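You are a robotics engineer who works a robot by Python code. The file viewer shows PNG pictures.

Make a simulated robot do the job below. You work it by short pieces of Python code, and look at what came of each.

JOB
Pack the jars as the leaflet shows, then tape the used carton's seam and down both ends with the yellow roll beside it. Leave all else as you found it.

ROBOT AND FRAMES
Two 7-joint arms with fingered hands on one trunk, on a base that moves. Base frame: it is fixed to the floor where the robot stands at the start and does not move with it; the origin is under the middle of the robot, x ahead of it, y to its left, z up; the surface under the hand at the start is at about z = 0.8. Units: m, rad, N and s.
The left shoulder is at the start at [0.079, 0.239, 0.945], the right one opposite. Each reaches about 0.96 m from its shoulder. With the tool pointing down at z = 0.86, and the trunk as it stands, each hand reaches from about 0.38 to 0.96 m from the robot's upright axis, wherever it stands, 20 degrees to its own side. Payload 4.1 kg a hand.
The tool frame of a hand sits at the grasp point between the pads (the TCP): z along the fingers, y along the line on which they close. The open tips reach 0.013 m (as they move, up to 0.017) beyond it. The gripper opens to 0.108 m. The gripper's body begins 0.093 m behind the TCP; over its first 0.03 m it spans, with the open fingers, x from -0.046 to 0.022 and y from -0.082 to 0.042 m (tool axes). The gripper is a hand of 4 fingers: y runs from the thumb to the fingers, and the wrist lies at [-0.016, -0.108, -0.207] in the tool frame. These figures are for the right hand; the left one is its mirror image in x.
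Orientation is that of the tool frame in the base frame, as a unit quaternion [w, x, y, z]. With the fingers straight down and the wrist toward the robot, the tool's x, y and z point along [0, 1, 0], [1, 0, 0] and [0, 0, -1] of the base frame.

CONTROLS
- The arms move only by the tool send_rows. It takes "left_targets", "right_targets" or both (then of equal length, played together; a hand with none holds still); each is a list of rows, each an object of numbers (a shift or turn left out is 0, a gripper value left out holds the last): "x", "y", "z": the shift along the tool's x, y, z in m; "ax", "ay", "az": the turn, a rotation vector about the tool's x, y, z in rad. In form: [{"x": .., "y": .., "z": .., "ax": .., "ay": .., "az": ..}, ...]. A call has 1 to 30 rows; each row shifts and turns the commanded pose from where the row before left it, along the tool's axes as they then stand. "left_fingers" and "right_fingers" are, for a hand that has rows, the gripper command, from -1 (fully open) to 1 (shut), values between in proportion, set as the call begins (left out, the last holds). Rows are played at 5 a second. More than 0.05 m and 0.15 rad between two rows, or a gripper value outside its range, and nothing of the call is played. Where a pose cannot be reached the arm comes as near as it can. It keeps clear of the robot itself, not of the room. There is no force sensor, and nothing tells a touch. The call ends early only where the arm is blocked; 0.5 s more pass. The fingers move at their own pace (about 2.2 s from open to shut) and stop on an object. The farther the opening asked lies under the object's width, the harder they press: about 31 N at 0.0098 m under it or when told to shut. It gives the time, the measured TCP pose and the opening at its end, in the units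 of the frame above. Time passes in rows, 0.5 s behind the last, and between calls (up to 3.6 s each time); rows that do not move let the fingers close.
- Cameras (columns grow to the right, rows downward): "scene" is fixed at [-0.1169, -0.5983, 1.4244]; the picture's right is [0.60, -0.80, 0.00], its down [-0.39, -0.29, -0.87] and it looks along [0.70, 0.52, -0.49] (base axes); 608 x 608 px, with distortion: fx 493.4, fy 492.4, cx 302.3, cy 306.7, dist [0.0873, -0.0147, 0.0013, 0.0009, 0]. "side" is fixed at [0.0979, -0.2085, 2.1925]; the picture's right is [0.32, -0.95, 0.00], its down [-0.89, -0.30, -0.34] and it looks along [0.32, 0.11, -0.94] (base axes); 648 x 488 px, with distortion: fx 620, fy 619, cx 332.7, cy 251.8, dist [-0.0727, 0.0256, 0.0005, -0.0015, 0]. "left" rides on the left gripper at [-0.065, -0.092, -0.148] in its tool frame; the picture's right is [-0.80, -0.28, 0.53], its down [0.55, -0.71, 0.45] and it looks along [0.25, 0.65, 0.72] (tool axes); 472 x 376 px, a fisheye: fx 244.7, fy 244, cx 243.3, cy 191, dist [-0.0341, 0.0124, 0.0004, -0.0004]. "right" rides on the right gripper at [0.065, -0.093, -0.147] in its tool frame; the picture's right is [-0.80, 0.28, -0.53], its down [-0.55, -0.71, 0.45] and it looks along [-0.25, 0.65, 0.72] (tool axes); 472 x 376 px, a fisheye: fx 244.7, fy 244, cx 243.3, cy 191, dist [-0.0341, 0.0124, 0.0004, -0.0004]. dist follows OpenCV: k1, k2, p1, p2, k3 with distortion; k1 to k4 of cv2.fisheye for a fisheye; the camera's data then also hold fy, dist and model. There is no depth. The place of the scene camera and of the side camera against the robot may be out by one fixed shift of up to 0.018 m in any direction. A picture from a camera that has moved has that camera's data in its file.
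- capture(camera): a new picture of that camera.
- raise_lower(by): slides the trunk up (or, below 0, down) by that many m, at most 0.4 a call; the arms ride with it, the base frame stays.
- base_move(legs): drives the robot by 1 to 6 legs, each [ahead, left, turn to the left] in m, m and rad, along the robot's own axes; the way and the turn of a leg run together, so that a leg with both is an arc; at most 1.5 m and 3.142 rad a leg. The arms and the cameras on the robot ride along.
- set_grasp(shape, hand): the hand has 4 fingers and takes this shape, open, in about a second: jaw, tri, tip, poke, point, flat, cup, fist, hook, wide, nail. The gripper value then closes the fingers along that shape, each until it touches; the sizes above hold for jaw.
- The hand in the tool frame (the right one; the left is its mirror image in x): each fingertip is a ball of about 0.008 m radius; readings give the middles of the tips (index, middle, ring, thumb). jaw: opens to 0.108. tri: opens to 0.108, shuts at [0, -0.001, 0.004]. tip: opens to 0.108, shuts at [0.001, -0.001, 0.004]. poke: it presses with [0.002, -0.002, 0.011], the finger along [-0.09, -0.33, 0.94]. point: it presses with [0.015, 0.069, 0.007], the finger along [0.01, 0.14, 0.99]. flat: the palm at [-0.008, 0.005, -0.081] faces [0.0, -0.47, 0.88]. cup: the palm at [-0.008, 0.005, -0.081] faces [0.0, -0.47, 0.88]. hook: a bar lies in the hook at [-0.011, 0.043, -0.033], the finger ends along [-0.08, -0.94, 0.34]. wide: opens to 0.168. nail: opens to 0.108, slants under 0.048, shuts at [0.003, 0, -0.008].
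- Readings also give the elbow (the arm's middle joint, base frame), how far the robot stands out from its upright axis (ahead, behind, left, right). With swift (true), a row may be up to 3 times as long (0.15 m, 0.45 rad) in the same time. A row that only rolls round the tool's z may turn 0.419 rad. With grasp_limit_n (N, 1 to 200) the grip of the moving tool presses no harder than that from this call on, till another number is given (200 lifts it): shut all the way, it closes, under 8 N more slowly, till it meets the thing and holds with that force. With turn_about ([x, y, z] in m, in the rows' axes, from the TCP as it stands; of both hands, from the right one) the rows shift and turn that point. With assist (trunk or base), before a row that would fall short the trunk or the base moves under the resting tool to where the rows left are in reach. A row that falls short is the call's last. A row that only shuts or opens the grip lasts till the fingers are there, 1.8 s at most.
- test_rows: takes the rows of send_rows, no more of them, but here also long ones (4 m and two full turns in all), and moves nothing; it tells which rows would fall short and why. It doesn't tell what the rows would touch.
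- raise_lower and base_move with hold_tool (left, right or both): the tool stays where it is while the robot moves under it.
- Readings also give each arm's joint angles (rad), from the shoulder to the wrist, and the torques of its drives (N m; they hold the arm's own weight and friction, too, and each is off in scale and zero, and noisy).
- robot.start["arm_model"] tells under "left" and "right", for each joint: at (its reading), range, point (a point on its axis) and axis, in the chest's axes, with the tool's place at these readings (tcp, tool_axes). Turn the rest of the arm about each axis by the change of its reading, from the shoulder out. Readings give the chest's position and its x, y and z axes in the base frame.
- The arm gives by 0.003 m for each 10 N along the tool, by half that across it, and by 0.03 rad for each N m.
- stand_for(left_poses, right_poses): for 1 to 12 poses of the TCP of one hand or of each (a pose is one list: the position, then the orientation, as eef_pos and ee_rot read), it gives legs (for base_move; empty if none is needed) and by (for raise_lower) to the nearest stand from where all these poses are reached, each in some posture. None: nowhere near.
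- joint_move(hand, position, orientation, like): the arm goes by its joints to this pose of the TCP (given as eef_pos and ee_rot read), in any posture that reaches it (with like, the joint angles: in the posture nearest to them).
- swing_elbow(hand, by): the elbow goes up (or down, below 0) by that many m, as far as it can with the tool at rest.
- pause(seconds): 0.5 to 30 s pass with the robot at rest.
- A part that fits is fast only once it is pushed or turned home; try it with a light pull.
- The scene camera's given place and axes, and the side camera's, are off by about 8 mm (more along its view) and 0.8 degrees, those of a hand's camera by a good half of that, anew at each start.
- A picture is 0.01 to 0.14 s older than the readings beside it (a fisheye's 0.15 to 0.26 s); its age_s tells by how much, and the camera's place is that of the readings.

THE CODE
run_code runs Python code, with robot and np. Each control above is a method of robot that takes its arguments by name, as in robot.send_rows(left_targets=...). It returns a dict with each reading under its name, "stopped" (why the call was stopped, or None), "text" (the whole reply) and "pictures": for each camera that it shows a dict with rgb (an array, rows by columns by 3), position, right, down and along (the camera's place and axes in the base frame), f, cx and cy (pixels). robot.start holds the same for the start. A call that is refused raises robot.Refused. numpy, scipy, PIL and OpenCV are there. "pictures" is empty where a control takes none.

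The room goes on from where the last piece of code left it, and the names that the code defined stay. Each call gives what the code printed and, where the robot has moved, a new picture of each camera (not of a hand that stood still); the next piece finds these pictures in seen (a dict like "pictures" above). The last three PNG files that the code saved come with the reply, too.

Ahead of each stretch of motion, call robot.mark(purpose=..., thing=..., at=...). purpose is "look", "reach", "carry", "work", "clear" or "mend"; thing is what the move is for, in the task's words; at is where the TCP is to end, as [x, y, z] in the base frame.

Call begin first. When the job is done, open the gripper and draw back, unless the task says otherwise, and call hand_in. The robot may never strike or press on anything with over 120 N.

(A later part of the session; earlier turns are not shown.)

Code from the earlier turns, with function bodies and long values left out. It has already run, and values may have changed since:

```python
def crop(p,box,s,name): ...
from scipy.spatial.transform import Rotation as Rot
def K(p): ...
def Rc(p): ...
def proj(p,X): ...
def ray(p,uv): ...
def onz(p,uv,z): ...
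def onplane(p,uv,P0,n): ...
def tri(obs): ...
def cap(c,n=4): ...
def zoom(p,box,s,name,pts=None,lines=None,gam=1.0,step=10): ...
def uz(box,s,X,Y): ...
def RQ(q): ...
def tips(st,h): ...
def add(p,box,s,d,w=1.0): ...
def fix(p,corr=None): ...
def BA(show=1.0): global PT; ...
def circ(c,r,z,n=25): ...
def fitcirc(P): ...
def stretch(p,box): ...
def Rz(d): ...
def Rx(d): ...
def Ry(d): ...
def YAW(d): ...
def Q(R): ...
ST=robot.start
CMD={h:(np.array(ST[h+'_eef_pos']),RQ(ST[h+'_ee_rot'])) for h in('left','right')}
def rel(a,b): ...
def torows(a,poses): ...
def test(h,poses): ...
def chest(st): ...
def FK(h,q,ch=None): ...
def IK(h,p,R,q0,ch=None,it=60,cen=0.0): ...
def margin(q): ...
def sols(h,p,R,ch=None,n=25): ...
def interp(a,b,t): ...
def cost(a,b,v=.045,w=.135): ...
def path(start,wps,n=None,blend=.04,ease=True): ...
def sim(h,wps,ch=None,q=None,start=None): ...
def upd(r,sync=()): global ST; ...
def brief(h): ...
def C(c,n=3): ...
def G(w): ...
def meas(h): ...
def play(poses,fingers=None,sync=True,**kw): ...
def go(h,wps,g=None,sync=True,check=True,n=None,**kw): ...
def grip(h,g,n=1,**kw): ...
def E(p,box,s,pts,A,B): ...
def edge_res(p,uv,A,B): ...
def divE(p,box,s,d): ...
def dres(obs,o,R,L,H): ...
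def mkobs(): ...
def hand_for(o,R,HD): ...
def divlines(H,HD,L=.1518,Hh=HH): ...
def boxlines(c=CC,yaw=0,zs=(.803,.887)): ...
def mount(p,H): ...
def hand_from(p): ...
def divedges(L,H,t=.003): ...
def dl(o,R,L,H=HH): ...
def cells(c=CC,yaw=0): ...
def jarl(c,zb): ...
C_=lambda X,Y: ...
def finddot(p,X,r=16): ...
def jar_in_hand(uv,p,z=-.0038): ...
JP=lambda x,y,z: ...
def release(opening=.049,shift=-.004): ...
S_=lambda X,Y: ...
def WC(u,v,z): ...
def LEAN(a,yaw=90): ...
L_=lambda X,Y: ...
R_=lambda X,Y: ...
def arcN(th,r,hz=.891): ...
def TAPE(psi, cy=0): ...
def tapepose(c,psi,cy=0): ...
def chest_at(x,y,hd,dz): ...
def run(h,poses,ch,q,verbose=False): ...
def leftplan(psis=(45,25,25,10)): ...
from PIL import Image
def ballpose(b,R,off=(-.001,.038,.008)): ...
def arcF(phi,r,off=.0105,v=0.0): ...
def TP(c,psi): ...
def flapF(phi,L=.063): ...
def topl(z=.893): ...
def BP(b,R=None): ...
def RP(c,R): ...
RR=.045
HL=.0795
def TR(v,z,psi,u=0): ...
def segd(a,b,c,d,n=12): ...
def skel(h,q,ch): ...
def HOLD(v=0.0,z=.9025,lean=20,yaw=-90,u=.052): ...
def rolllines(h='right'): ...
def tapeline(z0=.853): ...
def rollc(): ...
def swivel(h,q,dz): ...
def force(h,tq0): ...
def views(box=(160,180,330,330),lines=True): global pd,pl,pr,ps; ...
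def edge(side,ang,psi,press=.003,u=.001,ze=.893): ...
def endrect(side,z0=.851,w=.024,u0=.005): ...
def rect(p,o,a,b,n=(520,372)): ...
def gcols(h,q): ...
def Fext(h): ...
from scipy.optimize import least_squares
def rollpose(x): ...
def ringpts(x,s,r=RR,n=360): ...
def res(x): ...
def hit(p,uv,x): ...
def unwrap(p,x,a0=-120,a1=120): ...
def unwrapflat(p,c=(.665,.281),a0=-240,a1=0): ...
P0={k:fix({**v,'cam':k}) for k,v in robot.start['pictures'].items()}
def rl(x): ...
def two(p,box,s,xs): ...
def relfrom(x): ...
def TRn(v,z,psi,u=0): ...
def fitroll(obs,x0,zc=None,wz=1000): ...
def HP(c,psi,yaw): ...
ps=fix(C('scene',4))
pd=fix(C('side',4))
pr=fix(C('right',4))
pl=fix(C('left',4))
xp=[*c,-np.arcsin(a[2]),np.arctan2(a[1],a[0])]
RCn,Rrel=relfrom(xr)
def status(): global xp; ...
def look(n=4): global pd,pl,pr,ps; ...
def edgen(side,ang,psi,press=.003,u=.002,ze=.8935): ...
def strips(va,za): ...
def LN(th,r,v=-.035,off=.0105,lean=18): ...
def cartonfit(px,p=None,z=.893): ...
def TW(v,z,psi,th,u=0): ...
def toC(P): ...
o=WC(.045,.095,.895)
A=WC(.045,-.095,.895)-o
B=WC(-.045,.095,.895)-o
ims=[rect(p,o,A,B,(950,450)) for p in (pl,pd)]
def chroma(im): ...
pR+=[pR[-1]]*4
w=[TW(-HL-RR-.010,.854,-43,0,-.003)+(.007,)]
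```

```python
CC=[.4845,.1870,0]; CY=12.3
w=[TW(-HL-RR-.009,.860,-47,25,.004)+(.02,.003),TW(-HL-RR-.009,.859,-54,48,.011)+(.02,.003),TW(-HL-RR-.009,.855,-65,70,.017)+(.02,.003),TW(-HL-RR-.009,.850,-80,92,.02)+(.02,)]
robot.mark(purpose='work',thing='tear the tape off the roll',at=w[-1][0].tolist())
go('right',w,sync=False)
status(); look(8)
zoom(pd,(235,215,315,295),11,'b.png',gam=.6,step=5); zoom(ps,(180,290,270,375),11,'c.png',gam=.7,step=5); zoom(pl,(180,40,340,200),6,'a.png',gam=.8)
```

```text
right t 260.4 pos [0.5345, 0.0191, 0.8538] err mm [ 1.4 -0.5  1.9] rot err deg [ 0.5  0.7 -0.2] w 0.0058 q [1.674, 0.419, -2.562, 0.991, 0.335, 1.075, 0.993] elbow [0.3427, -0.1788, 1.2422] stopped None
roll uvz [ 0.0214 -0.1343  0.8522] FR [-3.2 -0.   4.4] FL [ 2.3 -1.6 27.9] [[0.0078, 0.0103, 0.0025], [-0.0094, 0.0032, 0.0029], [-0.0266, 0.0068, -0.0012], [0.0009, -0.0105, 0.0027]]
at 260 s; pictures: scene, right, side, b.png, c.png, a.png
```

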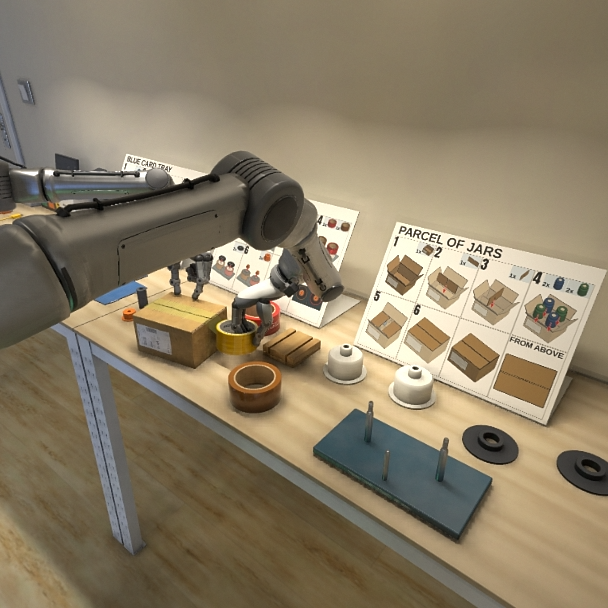

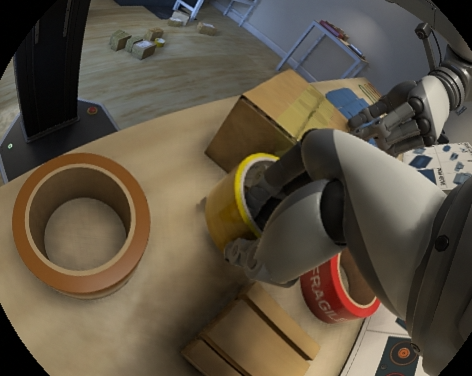

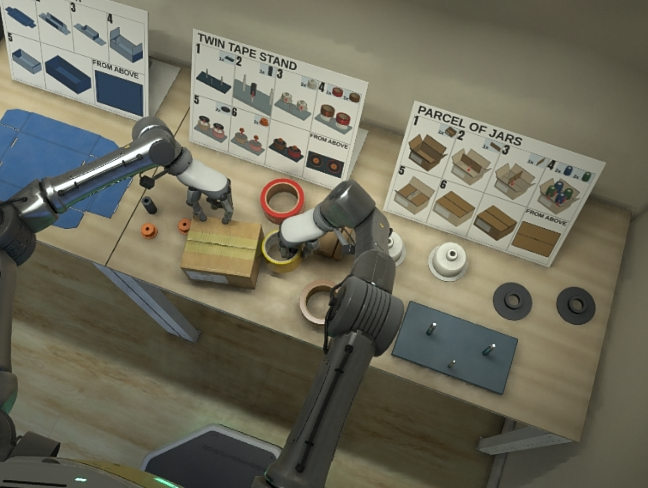

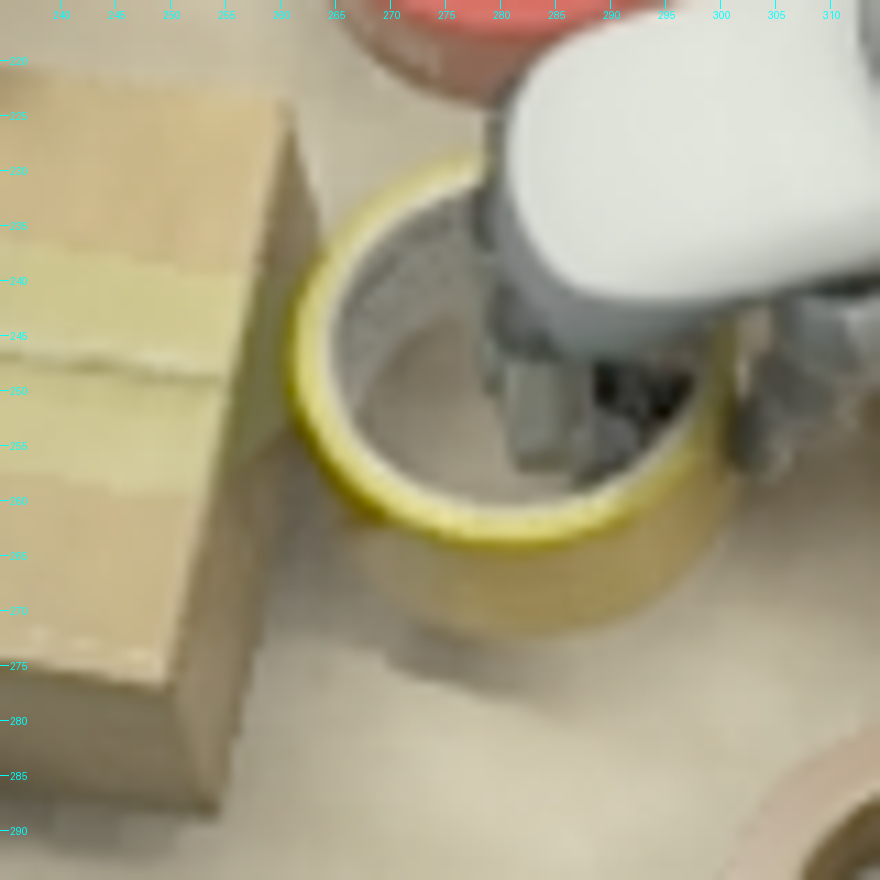

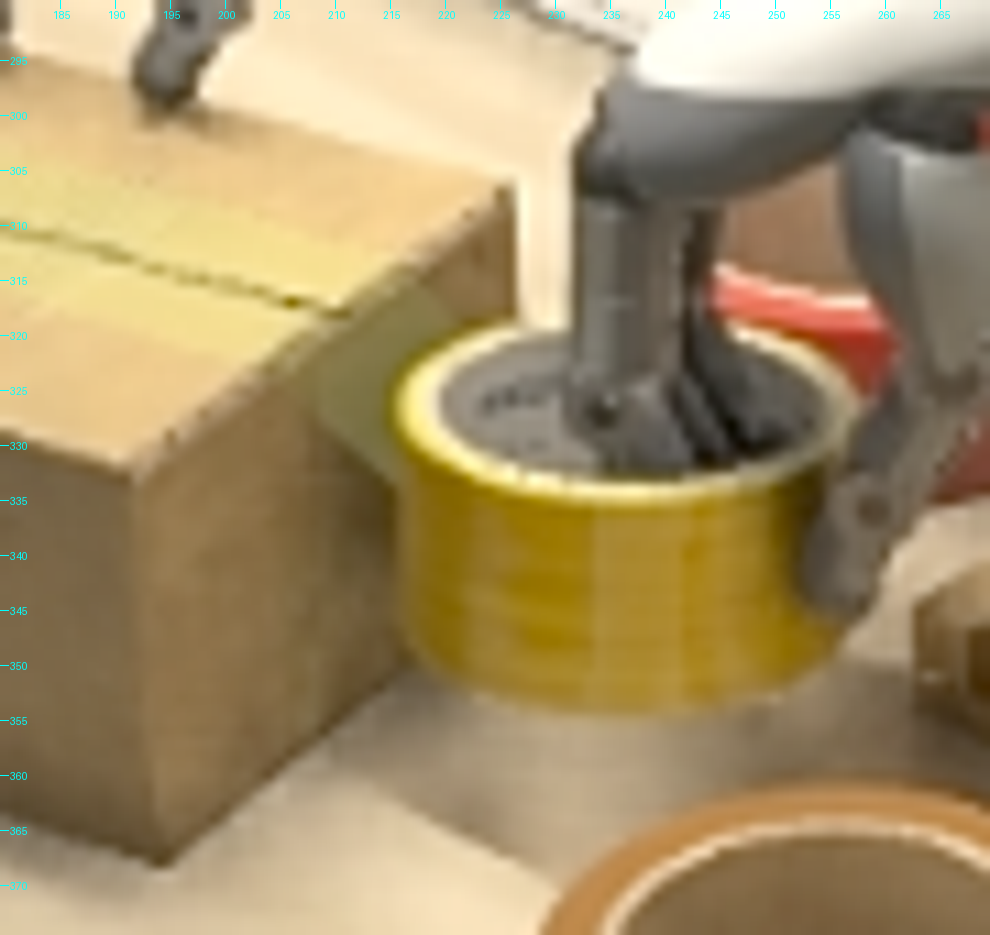

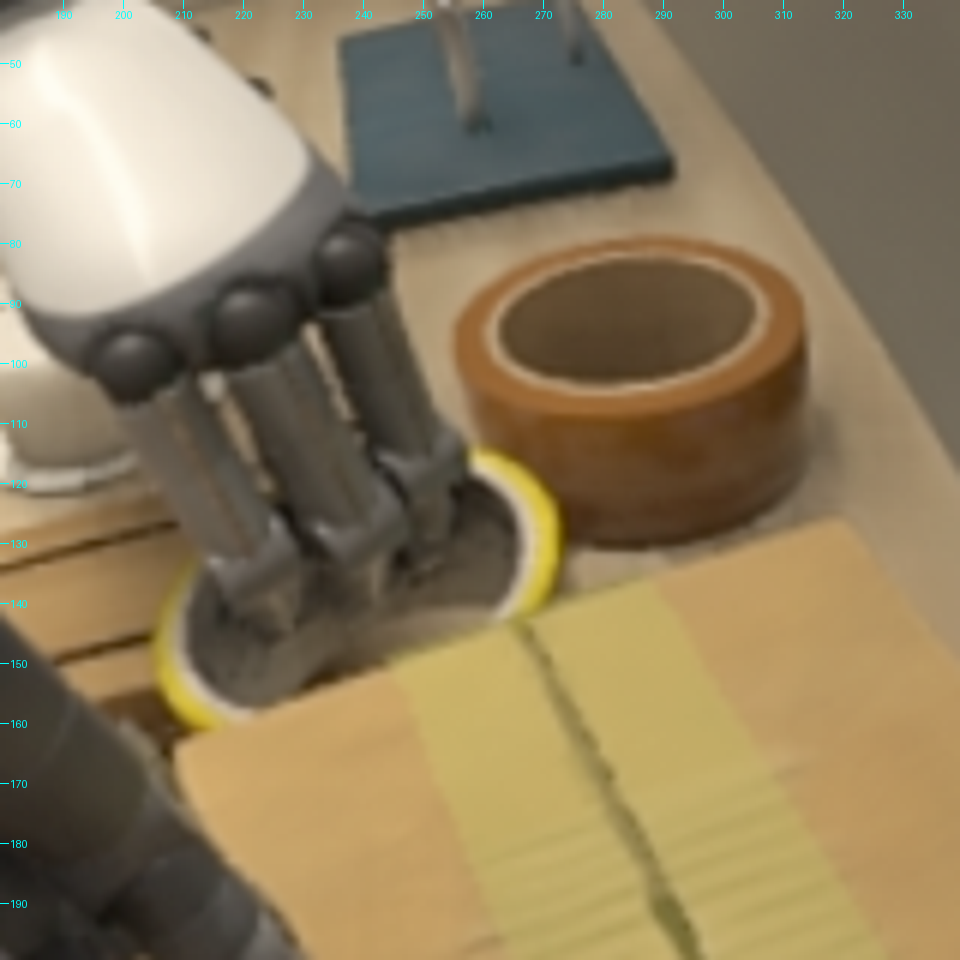

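```python
w=[TW(-HL-RR-.012,.872,-85,98,-.01)+(.012,.01),TW(-HL-RR-.012,.883,-90,112,-.042)+(.012,)]
o=run('right',[x[:2] for x in w],None,np.array(ST['right_joint angles']),True)
go('right',w,sync=False)
status(); look(8)
zoom(pd,(225,215,315,305),10,'b.png',gam=.6,step=5); zoom(ps,(170,285,270,375),10,'c.png',gam=.7,step=5); zoom(pl,(200,40,360,200),6,'a.png',gam=.8)
```

```text
right [0.501 0.01  0.875] [ 1.68  0.53 -2.41  1.11  0.14  1.03  1.21] margin 0.02 err 0.000 elbow [ 0.33 -0.22  1.26]
right [0.468 0.004 0.89 ] [ 1.64  0.54 -2.34  1.06  0.04  1.2   1.48] margin 0.09 err 0.000 elbow [ 0.33 -0.22  1.25]
right t 262.5 pos [0.4701, 0.0038, 0.8905] err mm [ 2.5 -0.6  0.3] rot err deg [ 0.2  0.4 -0.4] w 0.0069 q [1.628, 0.543, -2.335, 1.058, 0.037, 1.201, 1.482] elbow [0.3363, -0.2231, 1.2506] stopped None
roll uvz [-0.0394 -0.1376  0.8835] FR [-1.3  1.5  4.6] FL [ 0.4 -2.2 28. ] [[0.0081, 0.0098, 0.0031], [-0.0115, 0.0044, 0.0027], [-0.0265, 0.0079, -0.0018], [0.0011, -0.0099, 0.0008]]
at 263 s; pictures: scene, right, side, b.png, c.png, a.png
```

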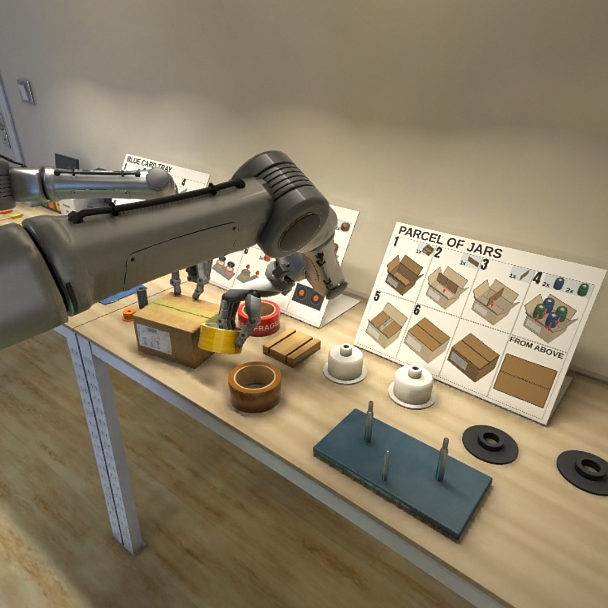

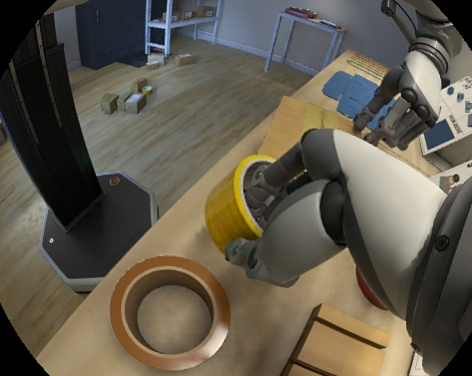

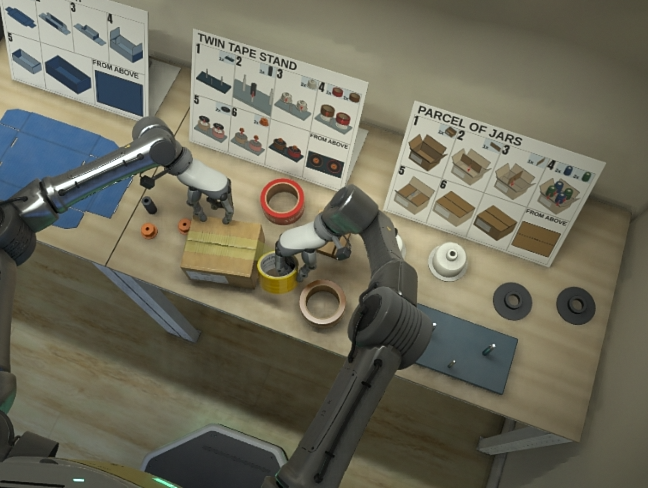

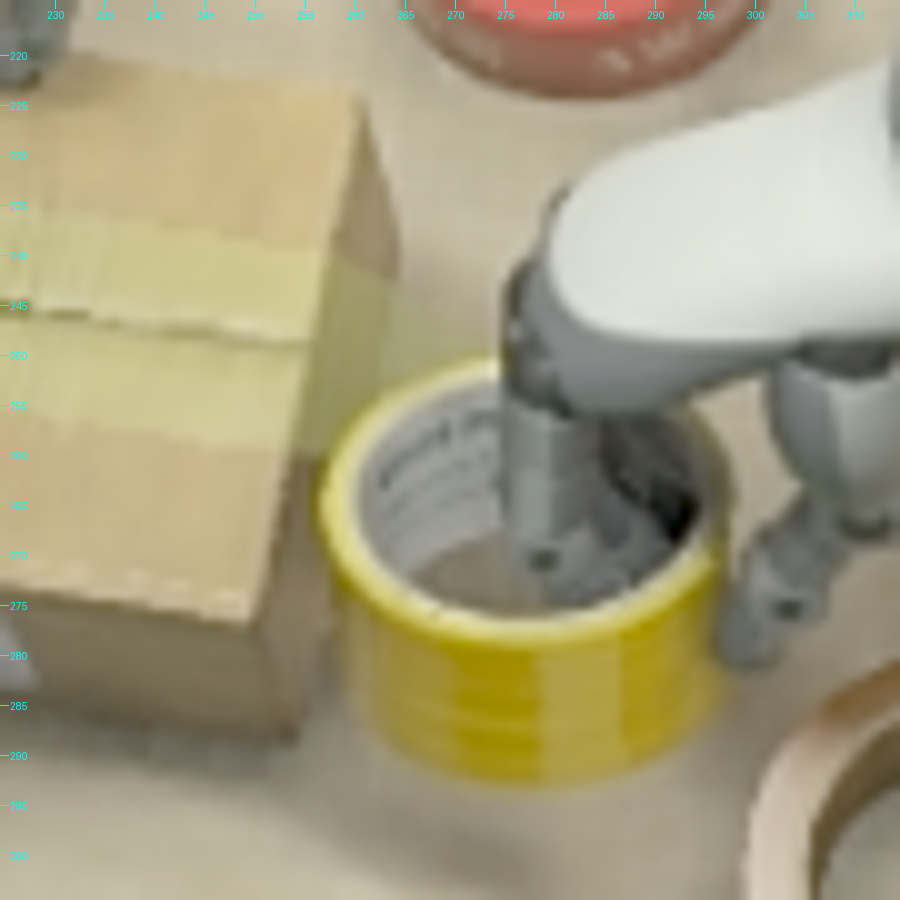

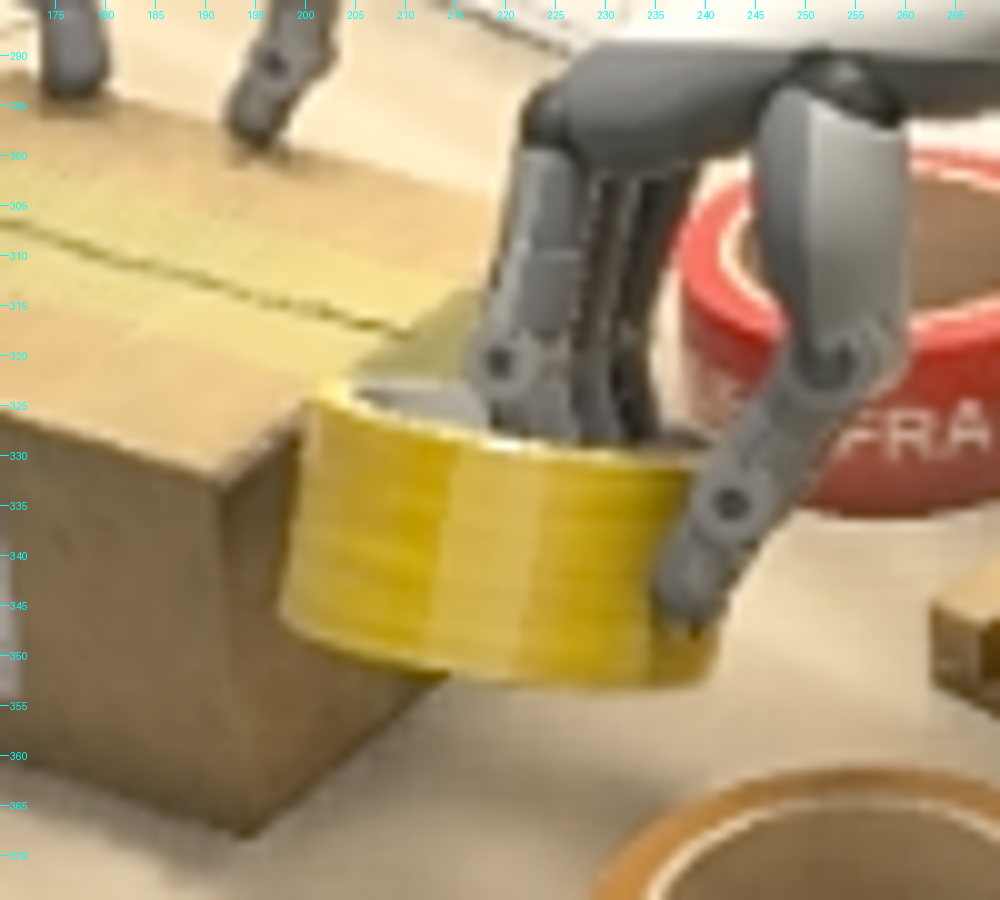

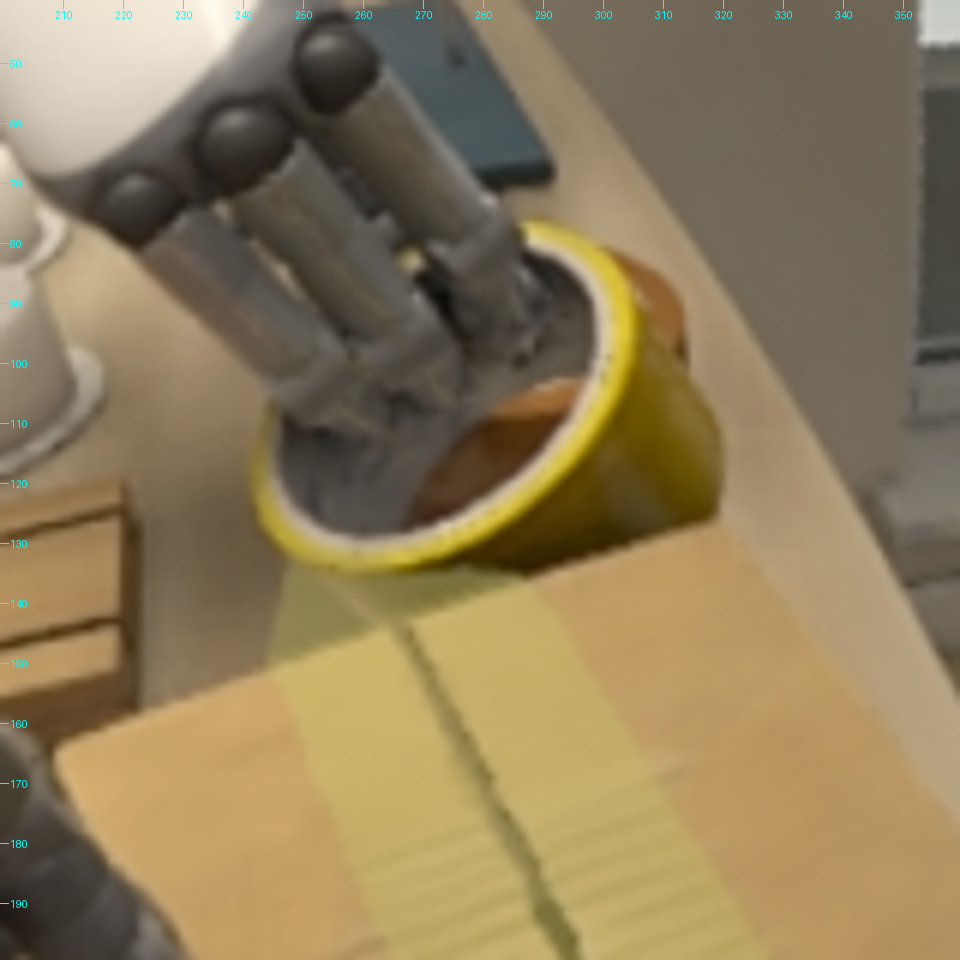

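```python
def rolllines2(RC_,Rr_):
    p,R=meas('right'); a=np.linspace(0,2*np.pi,33); c=p+R@RC_; Rw=R@Rr_
    return [[c+Rw@np.array([r_*np.cos(t),r_*np.sin(t),dz]) for t in a] for r_,dz in [(RR,-.024),(.038,-.024),(RR,.024)]]
L=rolllines2(RCn,Rrel)
zoom(pr,(180,130,300,280),6,'a.png',gam=.8,lines=L); zoom(pl,(220,55,340,160),8,'b.png',gam=.8,lines=L+[topl()]); zoom(pd,(170,200,360,335),5,'c.png',gam=.7,lines=L+[topl(),topl(.801)])
for nm,uv,z in [('brown L',(299,301.5),.85),('brown R',(345.5,301.5),.85),('brown T',(322.5,278.5),.85),('brown B',(322.5,324),.85),('rack NL',(304.5,244.5),.82),('rack NR',(340,257),.82)]:
    print(nm,onz(P0['side'],uv,z).round(3))
```

```text
brown L [ 0.431 -0.019  0.85 ]
brown R [ 0.465 -0.117  0.85 ]
brown T [ 0.499 -0.05   0.85 ]
brown B [ 0.4   -0.086  0.85 ]
rack NL [0.573 0.022 0.82 ]
rack NR [ 0.571 -0.068  0.82 ]
at 263 s; pictures: a.png, b.png, c.png
```

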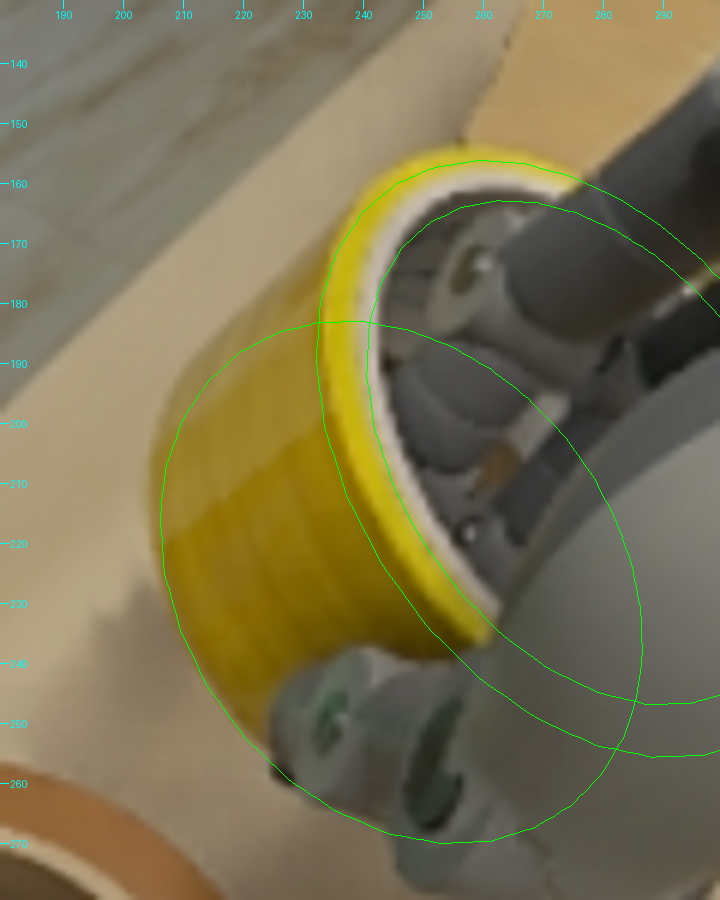

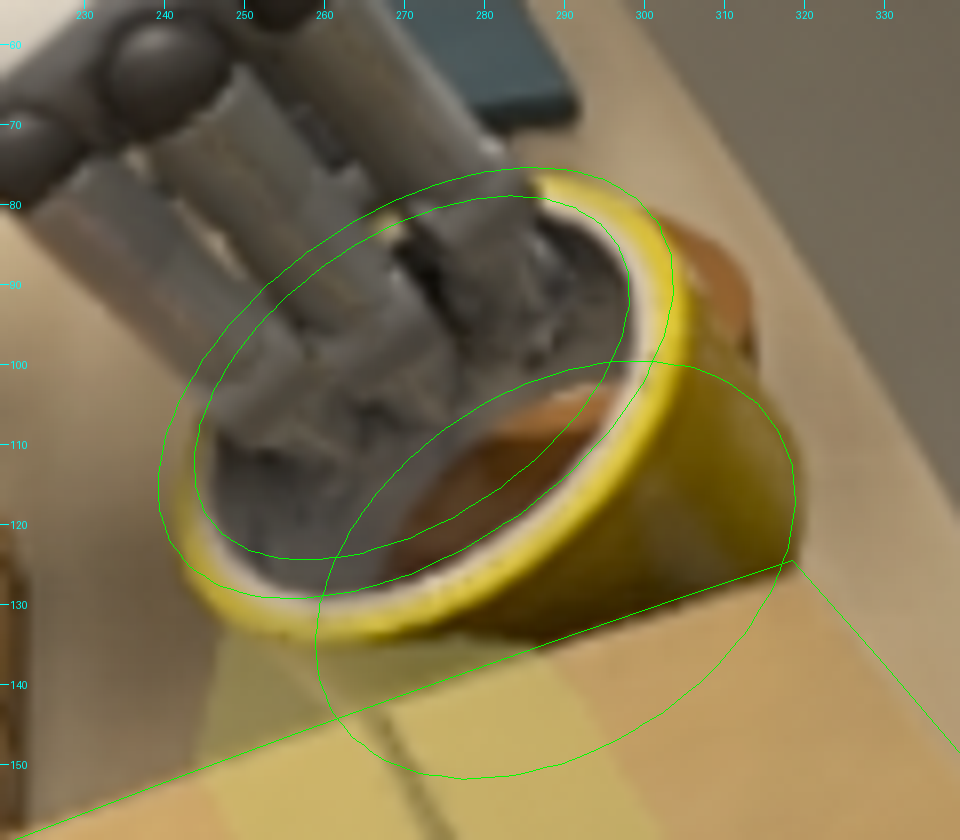

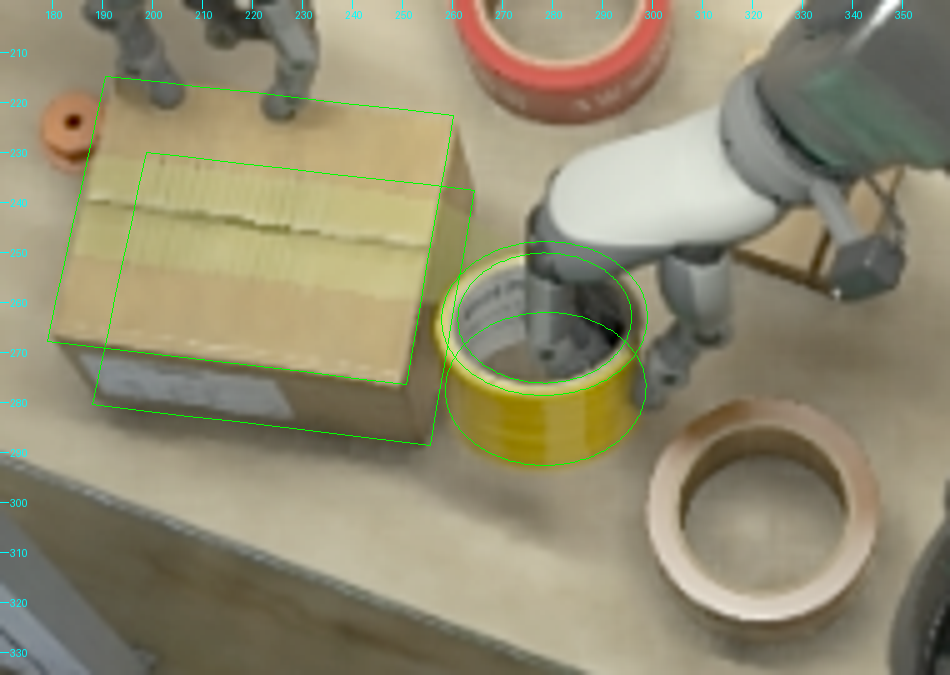

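```python
def fitinhand(obs):
    p,R=meas('right'); a=np.linspace(0,2*np.pi,1440)
    def res(x):
        c=p+R@x[:3]; Rw=R@Rot.from_rotvec([x[3],x[4],0]).as_matrix(); out=[]
        for cam,pts,s,wt in obs:
            uv=np.array(proj(cam,c+(Rw@np.stack([RR*np.cos(a),RR*np.sin(a),np.full(len(a),s)])).T)); out+=[wt*np.linalg.norm(uv-q,axis=1).min() for q in pts]
        return out
    f=least_squares(res,[*RCn,0,-.03],x_scale=[.001,.001,.001,.01,.01],jac='3-point'); print(f.x[:3].round(4),np.degrees(f.x[3:]).round(1),np.round(f.fun,1))
    return f.x[:3],Rot.from_rotvec([f.x[3],f.x[4],0]).as_matrix()
RCn,Rrel=fitinhand([(pr,[(258,154),(246,157),(238,165),(233.5,178),(233,192),(236,205),(243,219),(252,231),(270,156)],-.024,1),(pr,[(204.5,208),(206,223),(212,240),(221,252)],.024,1),
 (pl,[(241.5,117),(245,128),(255,134),(268,134),(282,128),(295,117),(303,104),(305.5,92),(301,81),(290,76)],-.024,.5),(pd,[(256.5,264),(262,274),(278,278.5),(293,273)],-.024,1),(pd,[(262,286),(278,293),(292,287)],.024,1)])
w=[TW(-HL-RR-.010,.868,-90,96,-.012)+(.014,.01),TW(-HL-RR-.006,.845,-90,90,-.004)+(.012,.006),TW(-HL-RR-.002,.828,-90,90,-.004)+(.006,)]
robot.mark(purpose='carry',thing='yellow roll',at=w[-1][0].tolist())
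go('right',w,sync=True)
status(); look(6); L=rolllines2(RCn,Rrel)
zoom(pd,(235,215,315,295),11,'b.png',gam=.6,step=5,lines=[endrect(-1,u0=-.002)]); zoom(ps,(180,295,270,380),11,'c.png',gam=.7,step=5,lines=L[:1]+L[2:]); zoom(pr,(180,60,360,280),4,'a.png',gam=.7)
```

```text
[-0.0136  0.0416  0.0038] [1.2 0.8] [0.4 0.4 0.1 0.2 0.4 0.6 0.2 0.2 0.4 0.4 0.3 0.2 0.3 0.4 0.3 0.6 0.9 0.8 0.5 0.1 0.3 0.2 0.2 0.4 0.5 0.2 0.2 2.  0.5 1.1]
right t 264.8 pos [0.5015, 0.0186, 0.8334] err mm [-1.6 -0.4  2.6] rot err deg [0.5 0.1 0.3] w 0.0065 q [1.501, 0.649, -2.135, 1.237, -0.138, 0.71, 1.255] elbow [0.3273, -0.271, 1.2255] stopped None
roll uvz [-0.0059 -0.1264  0.831 ] FR [-3.9  0.4  9.9] FL [ 1.7 -3.7 28. ] [[0.009, 0.0095, 0.0034], [-0.0115, 0.0044, 0.0027], [-0.027, 0.0075, -0.0013], [0.0016, -0.0103, 0.0025]]
at 265 s; pictures: scene, right, side, b.png, c.png, a.png
```

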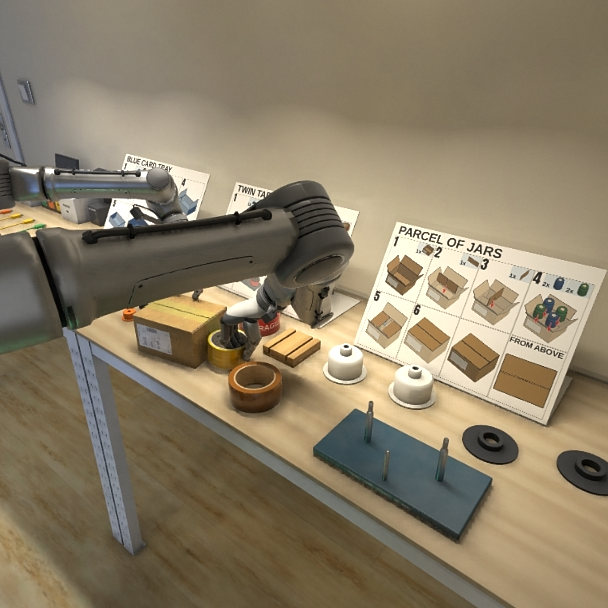

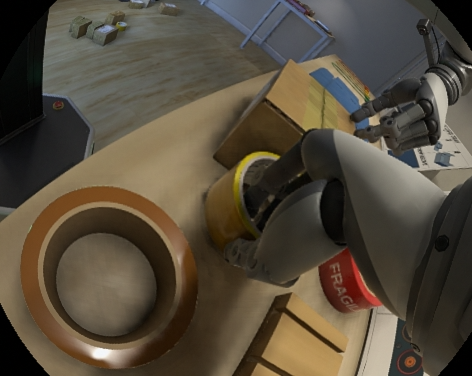

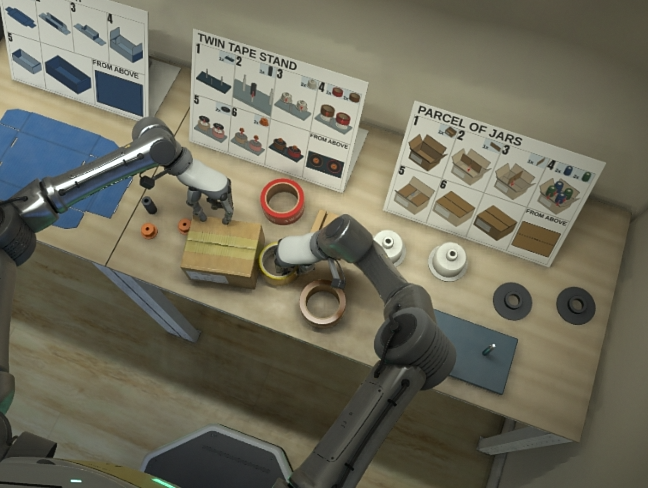

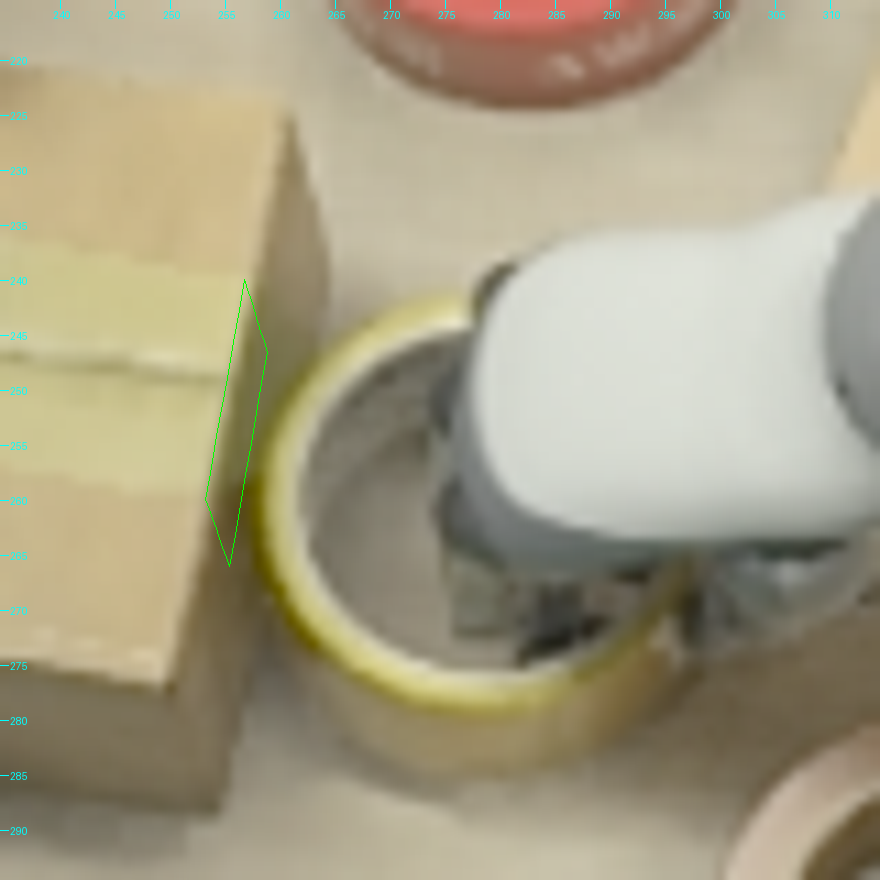

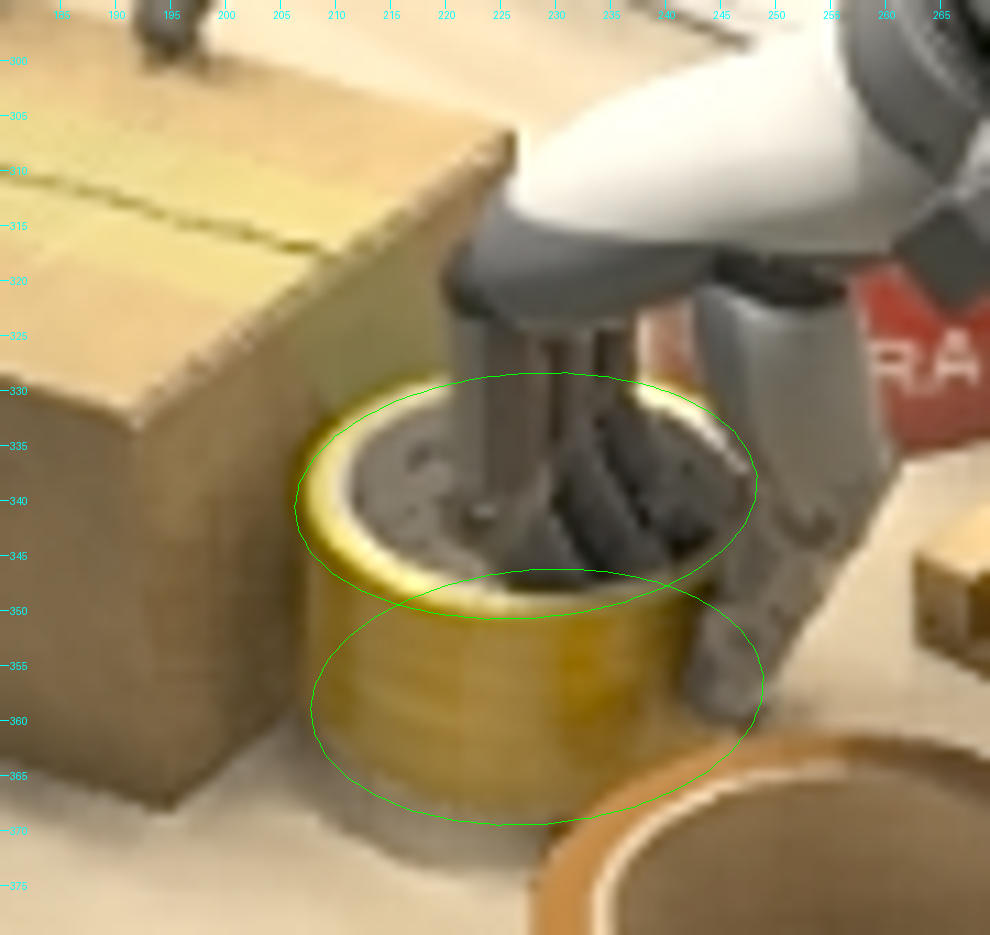

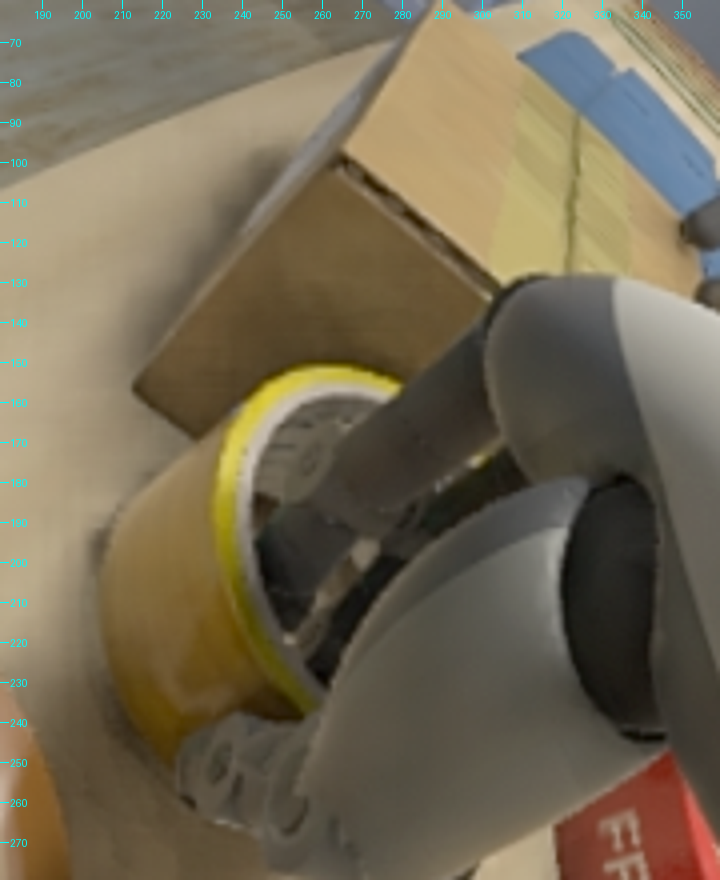

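```python
look(1)
status()
zoom(ps,(150,260,330,400),5,'a.png')
zoom(pd,(150,180,340,340),5,'b.png')
import inspect
```

```text
roll uvz [-0.0059 -0.1264  0.831 ] FR [-3.9  0.4  9.9] FL [ 1.7 -3.7 28. ] [[0.009, 0.0095, 0.0034], [-0.0115, 0.0044, 0.0027], [-0.027, 0.0075, -0.0013], [0.0016, -0.0103, 0.0025]]
at 265 s; pictures: a.png, b.png
```

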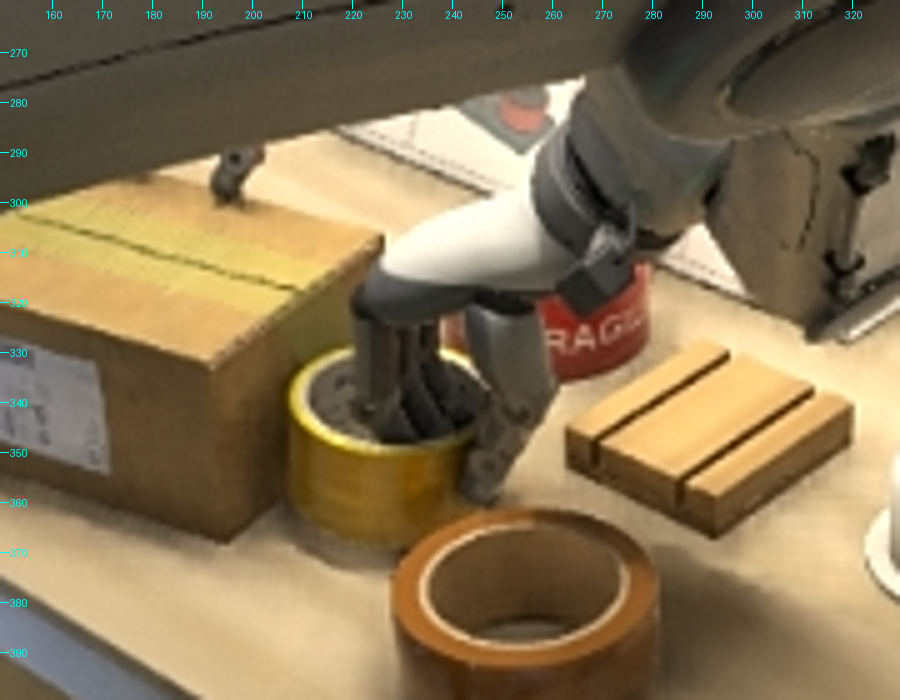

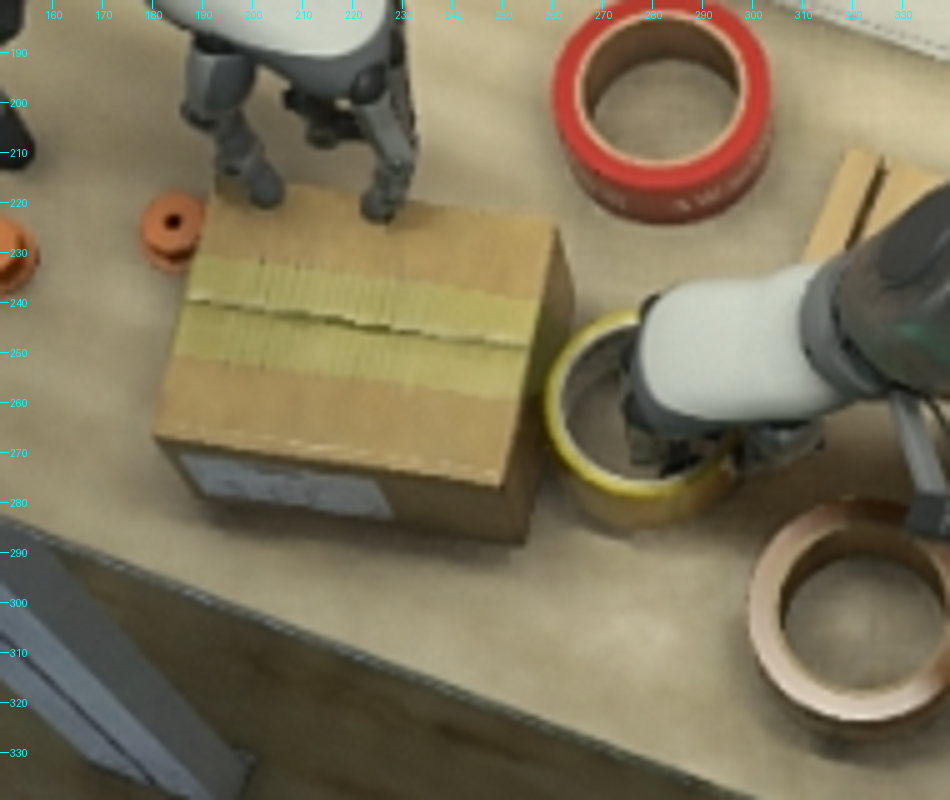

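```python
p0,R0=CMD['right']; print(p0, meas('right')[0])
tg=TW(-.1255,.8255,-90,90,-.006); print(tg[0])
robot.mark(purpose='carry',thing='yellow roll',at=[float(x) for x in tg[0]])
go('right',[(tg[0],tg[1],.01)],sync=False)
status()
robot.mark(purpose='clear',thing='yellow roll',at=[float(x) for x in tg[0]+[0,0,.06]])
grip('right',G(.03))
look(3)
zoom(ps,(180,290,290,380),8,'a.png')
zoom(pd,(230,210,330,300),9,'b.png')
```

```text
[0.5031 0.019  0.8308] [0.5015 0.0186 0.8334]
[0.5009 0.0195 0.8283]
right t 265.5 pos [0.5001, 0.0197, 0.8298] err mm [-0.8  0.2  1.5] rot err deg [0.7 0.  0.3] w 0.0065 q [1.497, 0.649, -2.135, 1.244, -0.14, 0.7, 1.255] elbow [0.3234, -0.2726, 1.2236] stopped None
roll uvz [-0.007  -0.125   0.8275] FR [-3.3 -1.1 10.6] FL [ 1.4 -3.1 27.6] [[0.009, 0.0088, 0.0019], [-0.0115, 0.0044, 0.0027], [-0.0272, 0.0081, -0.0022], [0.0016, -0.0103, 0.0025]]
right t 267.2 pos [0.5001, 0.0196, 0.8277] err mm [-0.8  0.1 -0.6] rot err deg [0.1 0.3 0.1] w 0.0328 q [1.499, 0.644, -2.142, 1.241, -0.141, 0.696, 1.262] elbow [0.3291, -0.2686, 1.2229] stopped None
[[0.0092, 0.0234, 0.0042], [-0.0102, 0.023, 0.0046], [-0.0278, 0.0285, 0.0005], [-0.0009, -0.0244, 0.0037]]
at 268 s; pictures: scene, right, side, a.png, b.png
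```

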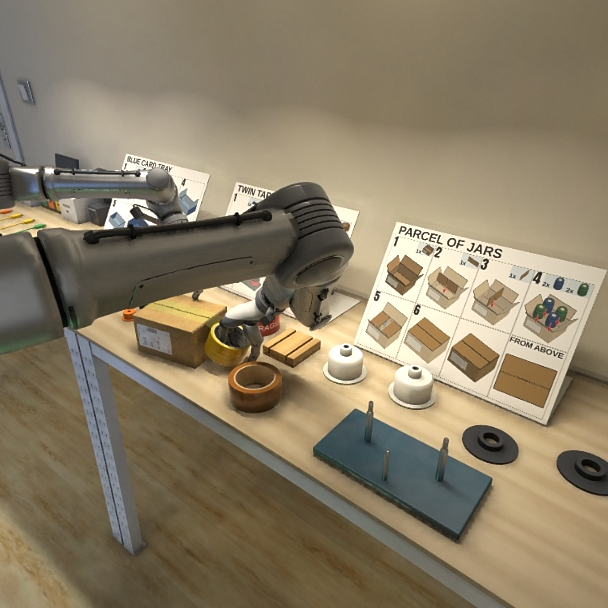

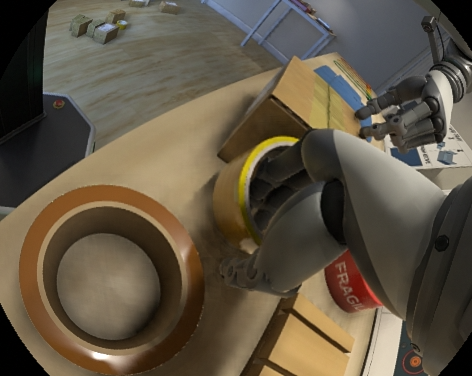

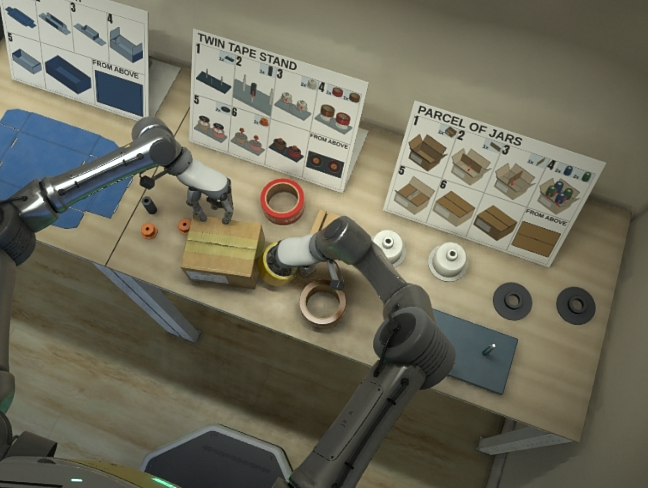

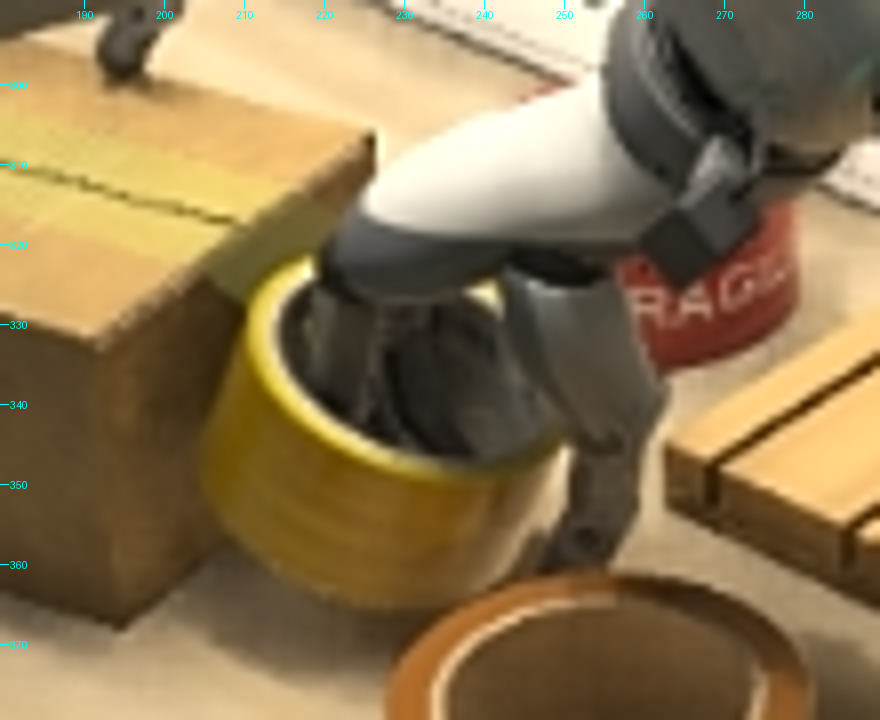

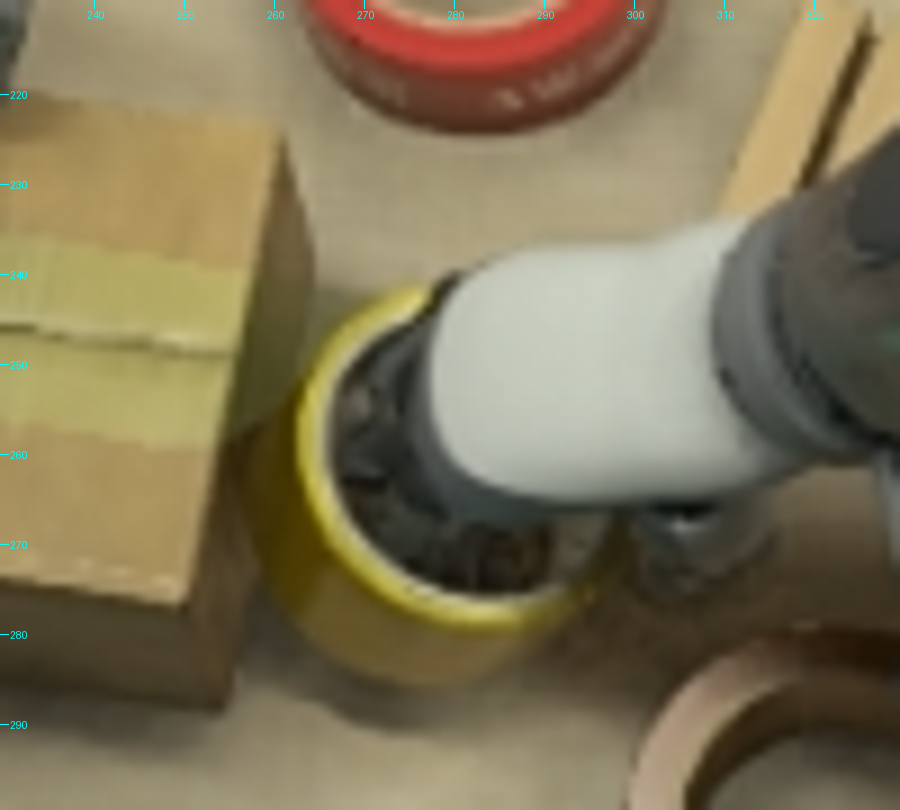

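```python
look(6)
status()
zoom(pr,(190,40,400,300),4,'a.png')
zoom(pl,(0,0,472,376),2,'b.png')
zoom(pd,(170,200,315,300),7,'c.png')
```

```text
roll uvz [-0.0069 -0.1252  0.8249] FR [-0.8 -0.9  2.8] FL [ 0.7 -3.4 28.4] [[0.0092, 0.0234, 0.0042], [-0.0102, 0.023, 0.0046], [-0.0278, 0.0285, 0.0005], [-0.0009, -0.0244, 0.0037]]
at 268 s; pictures: a.png, b.png, c.png
```

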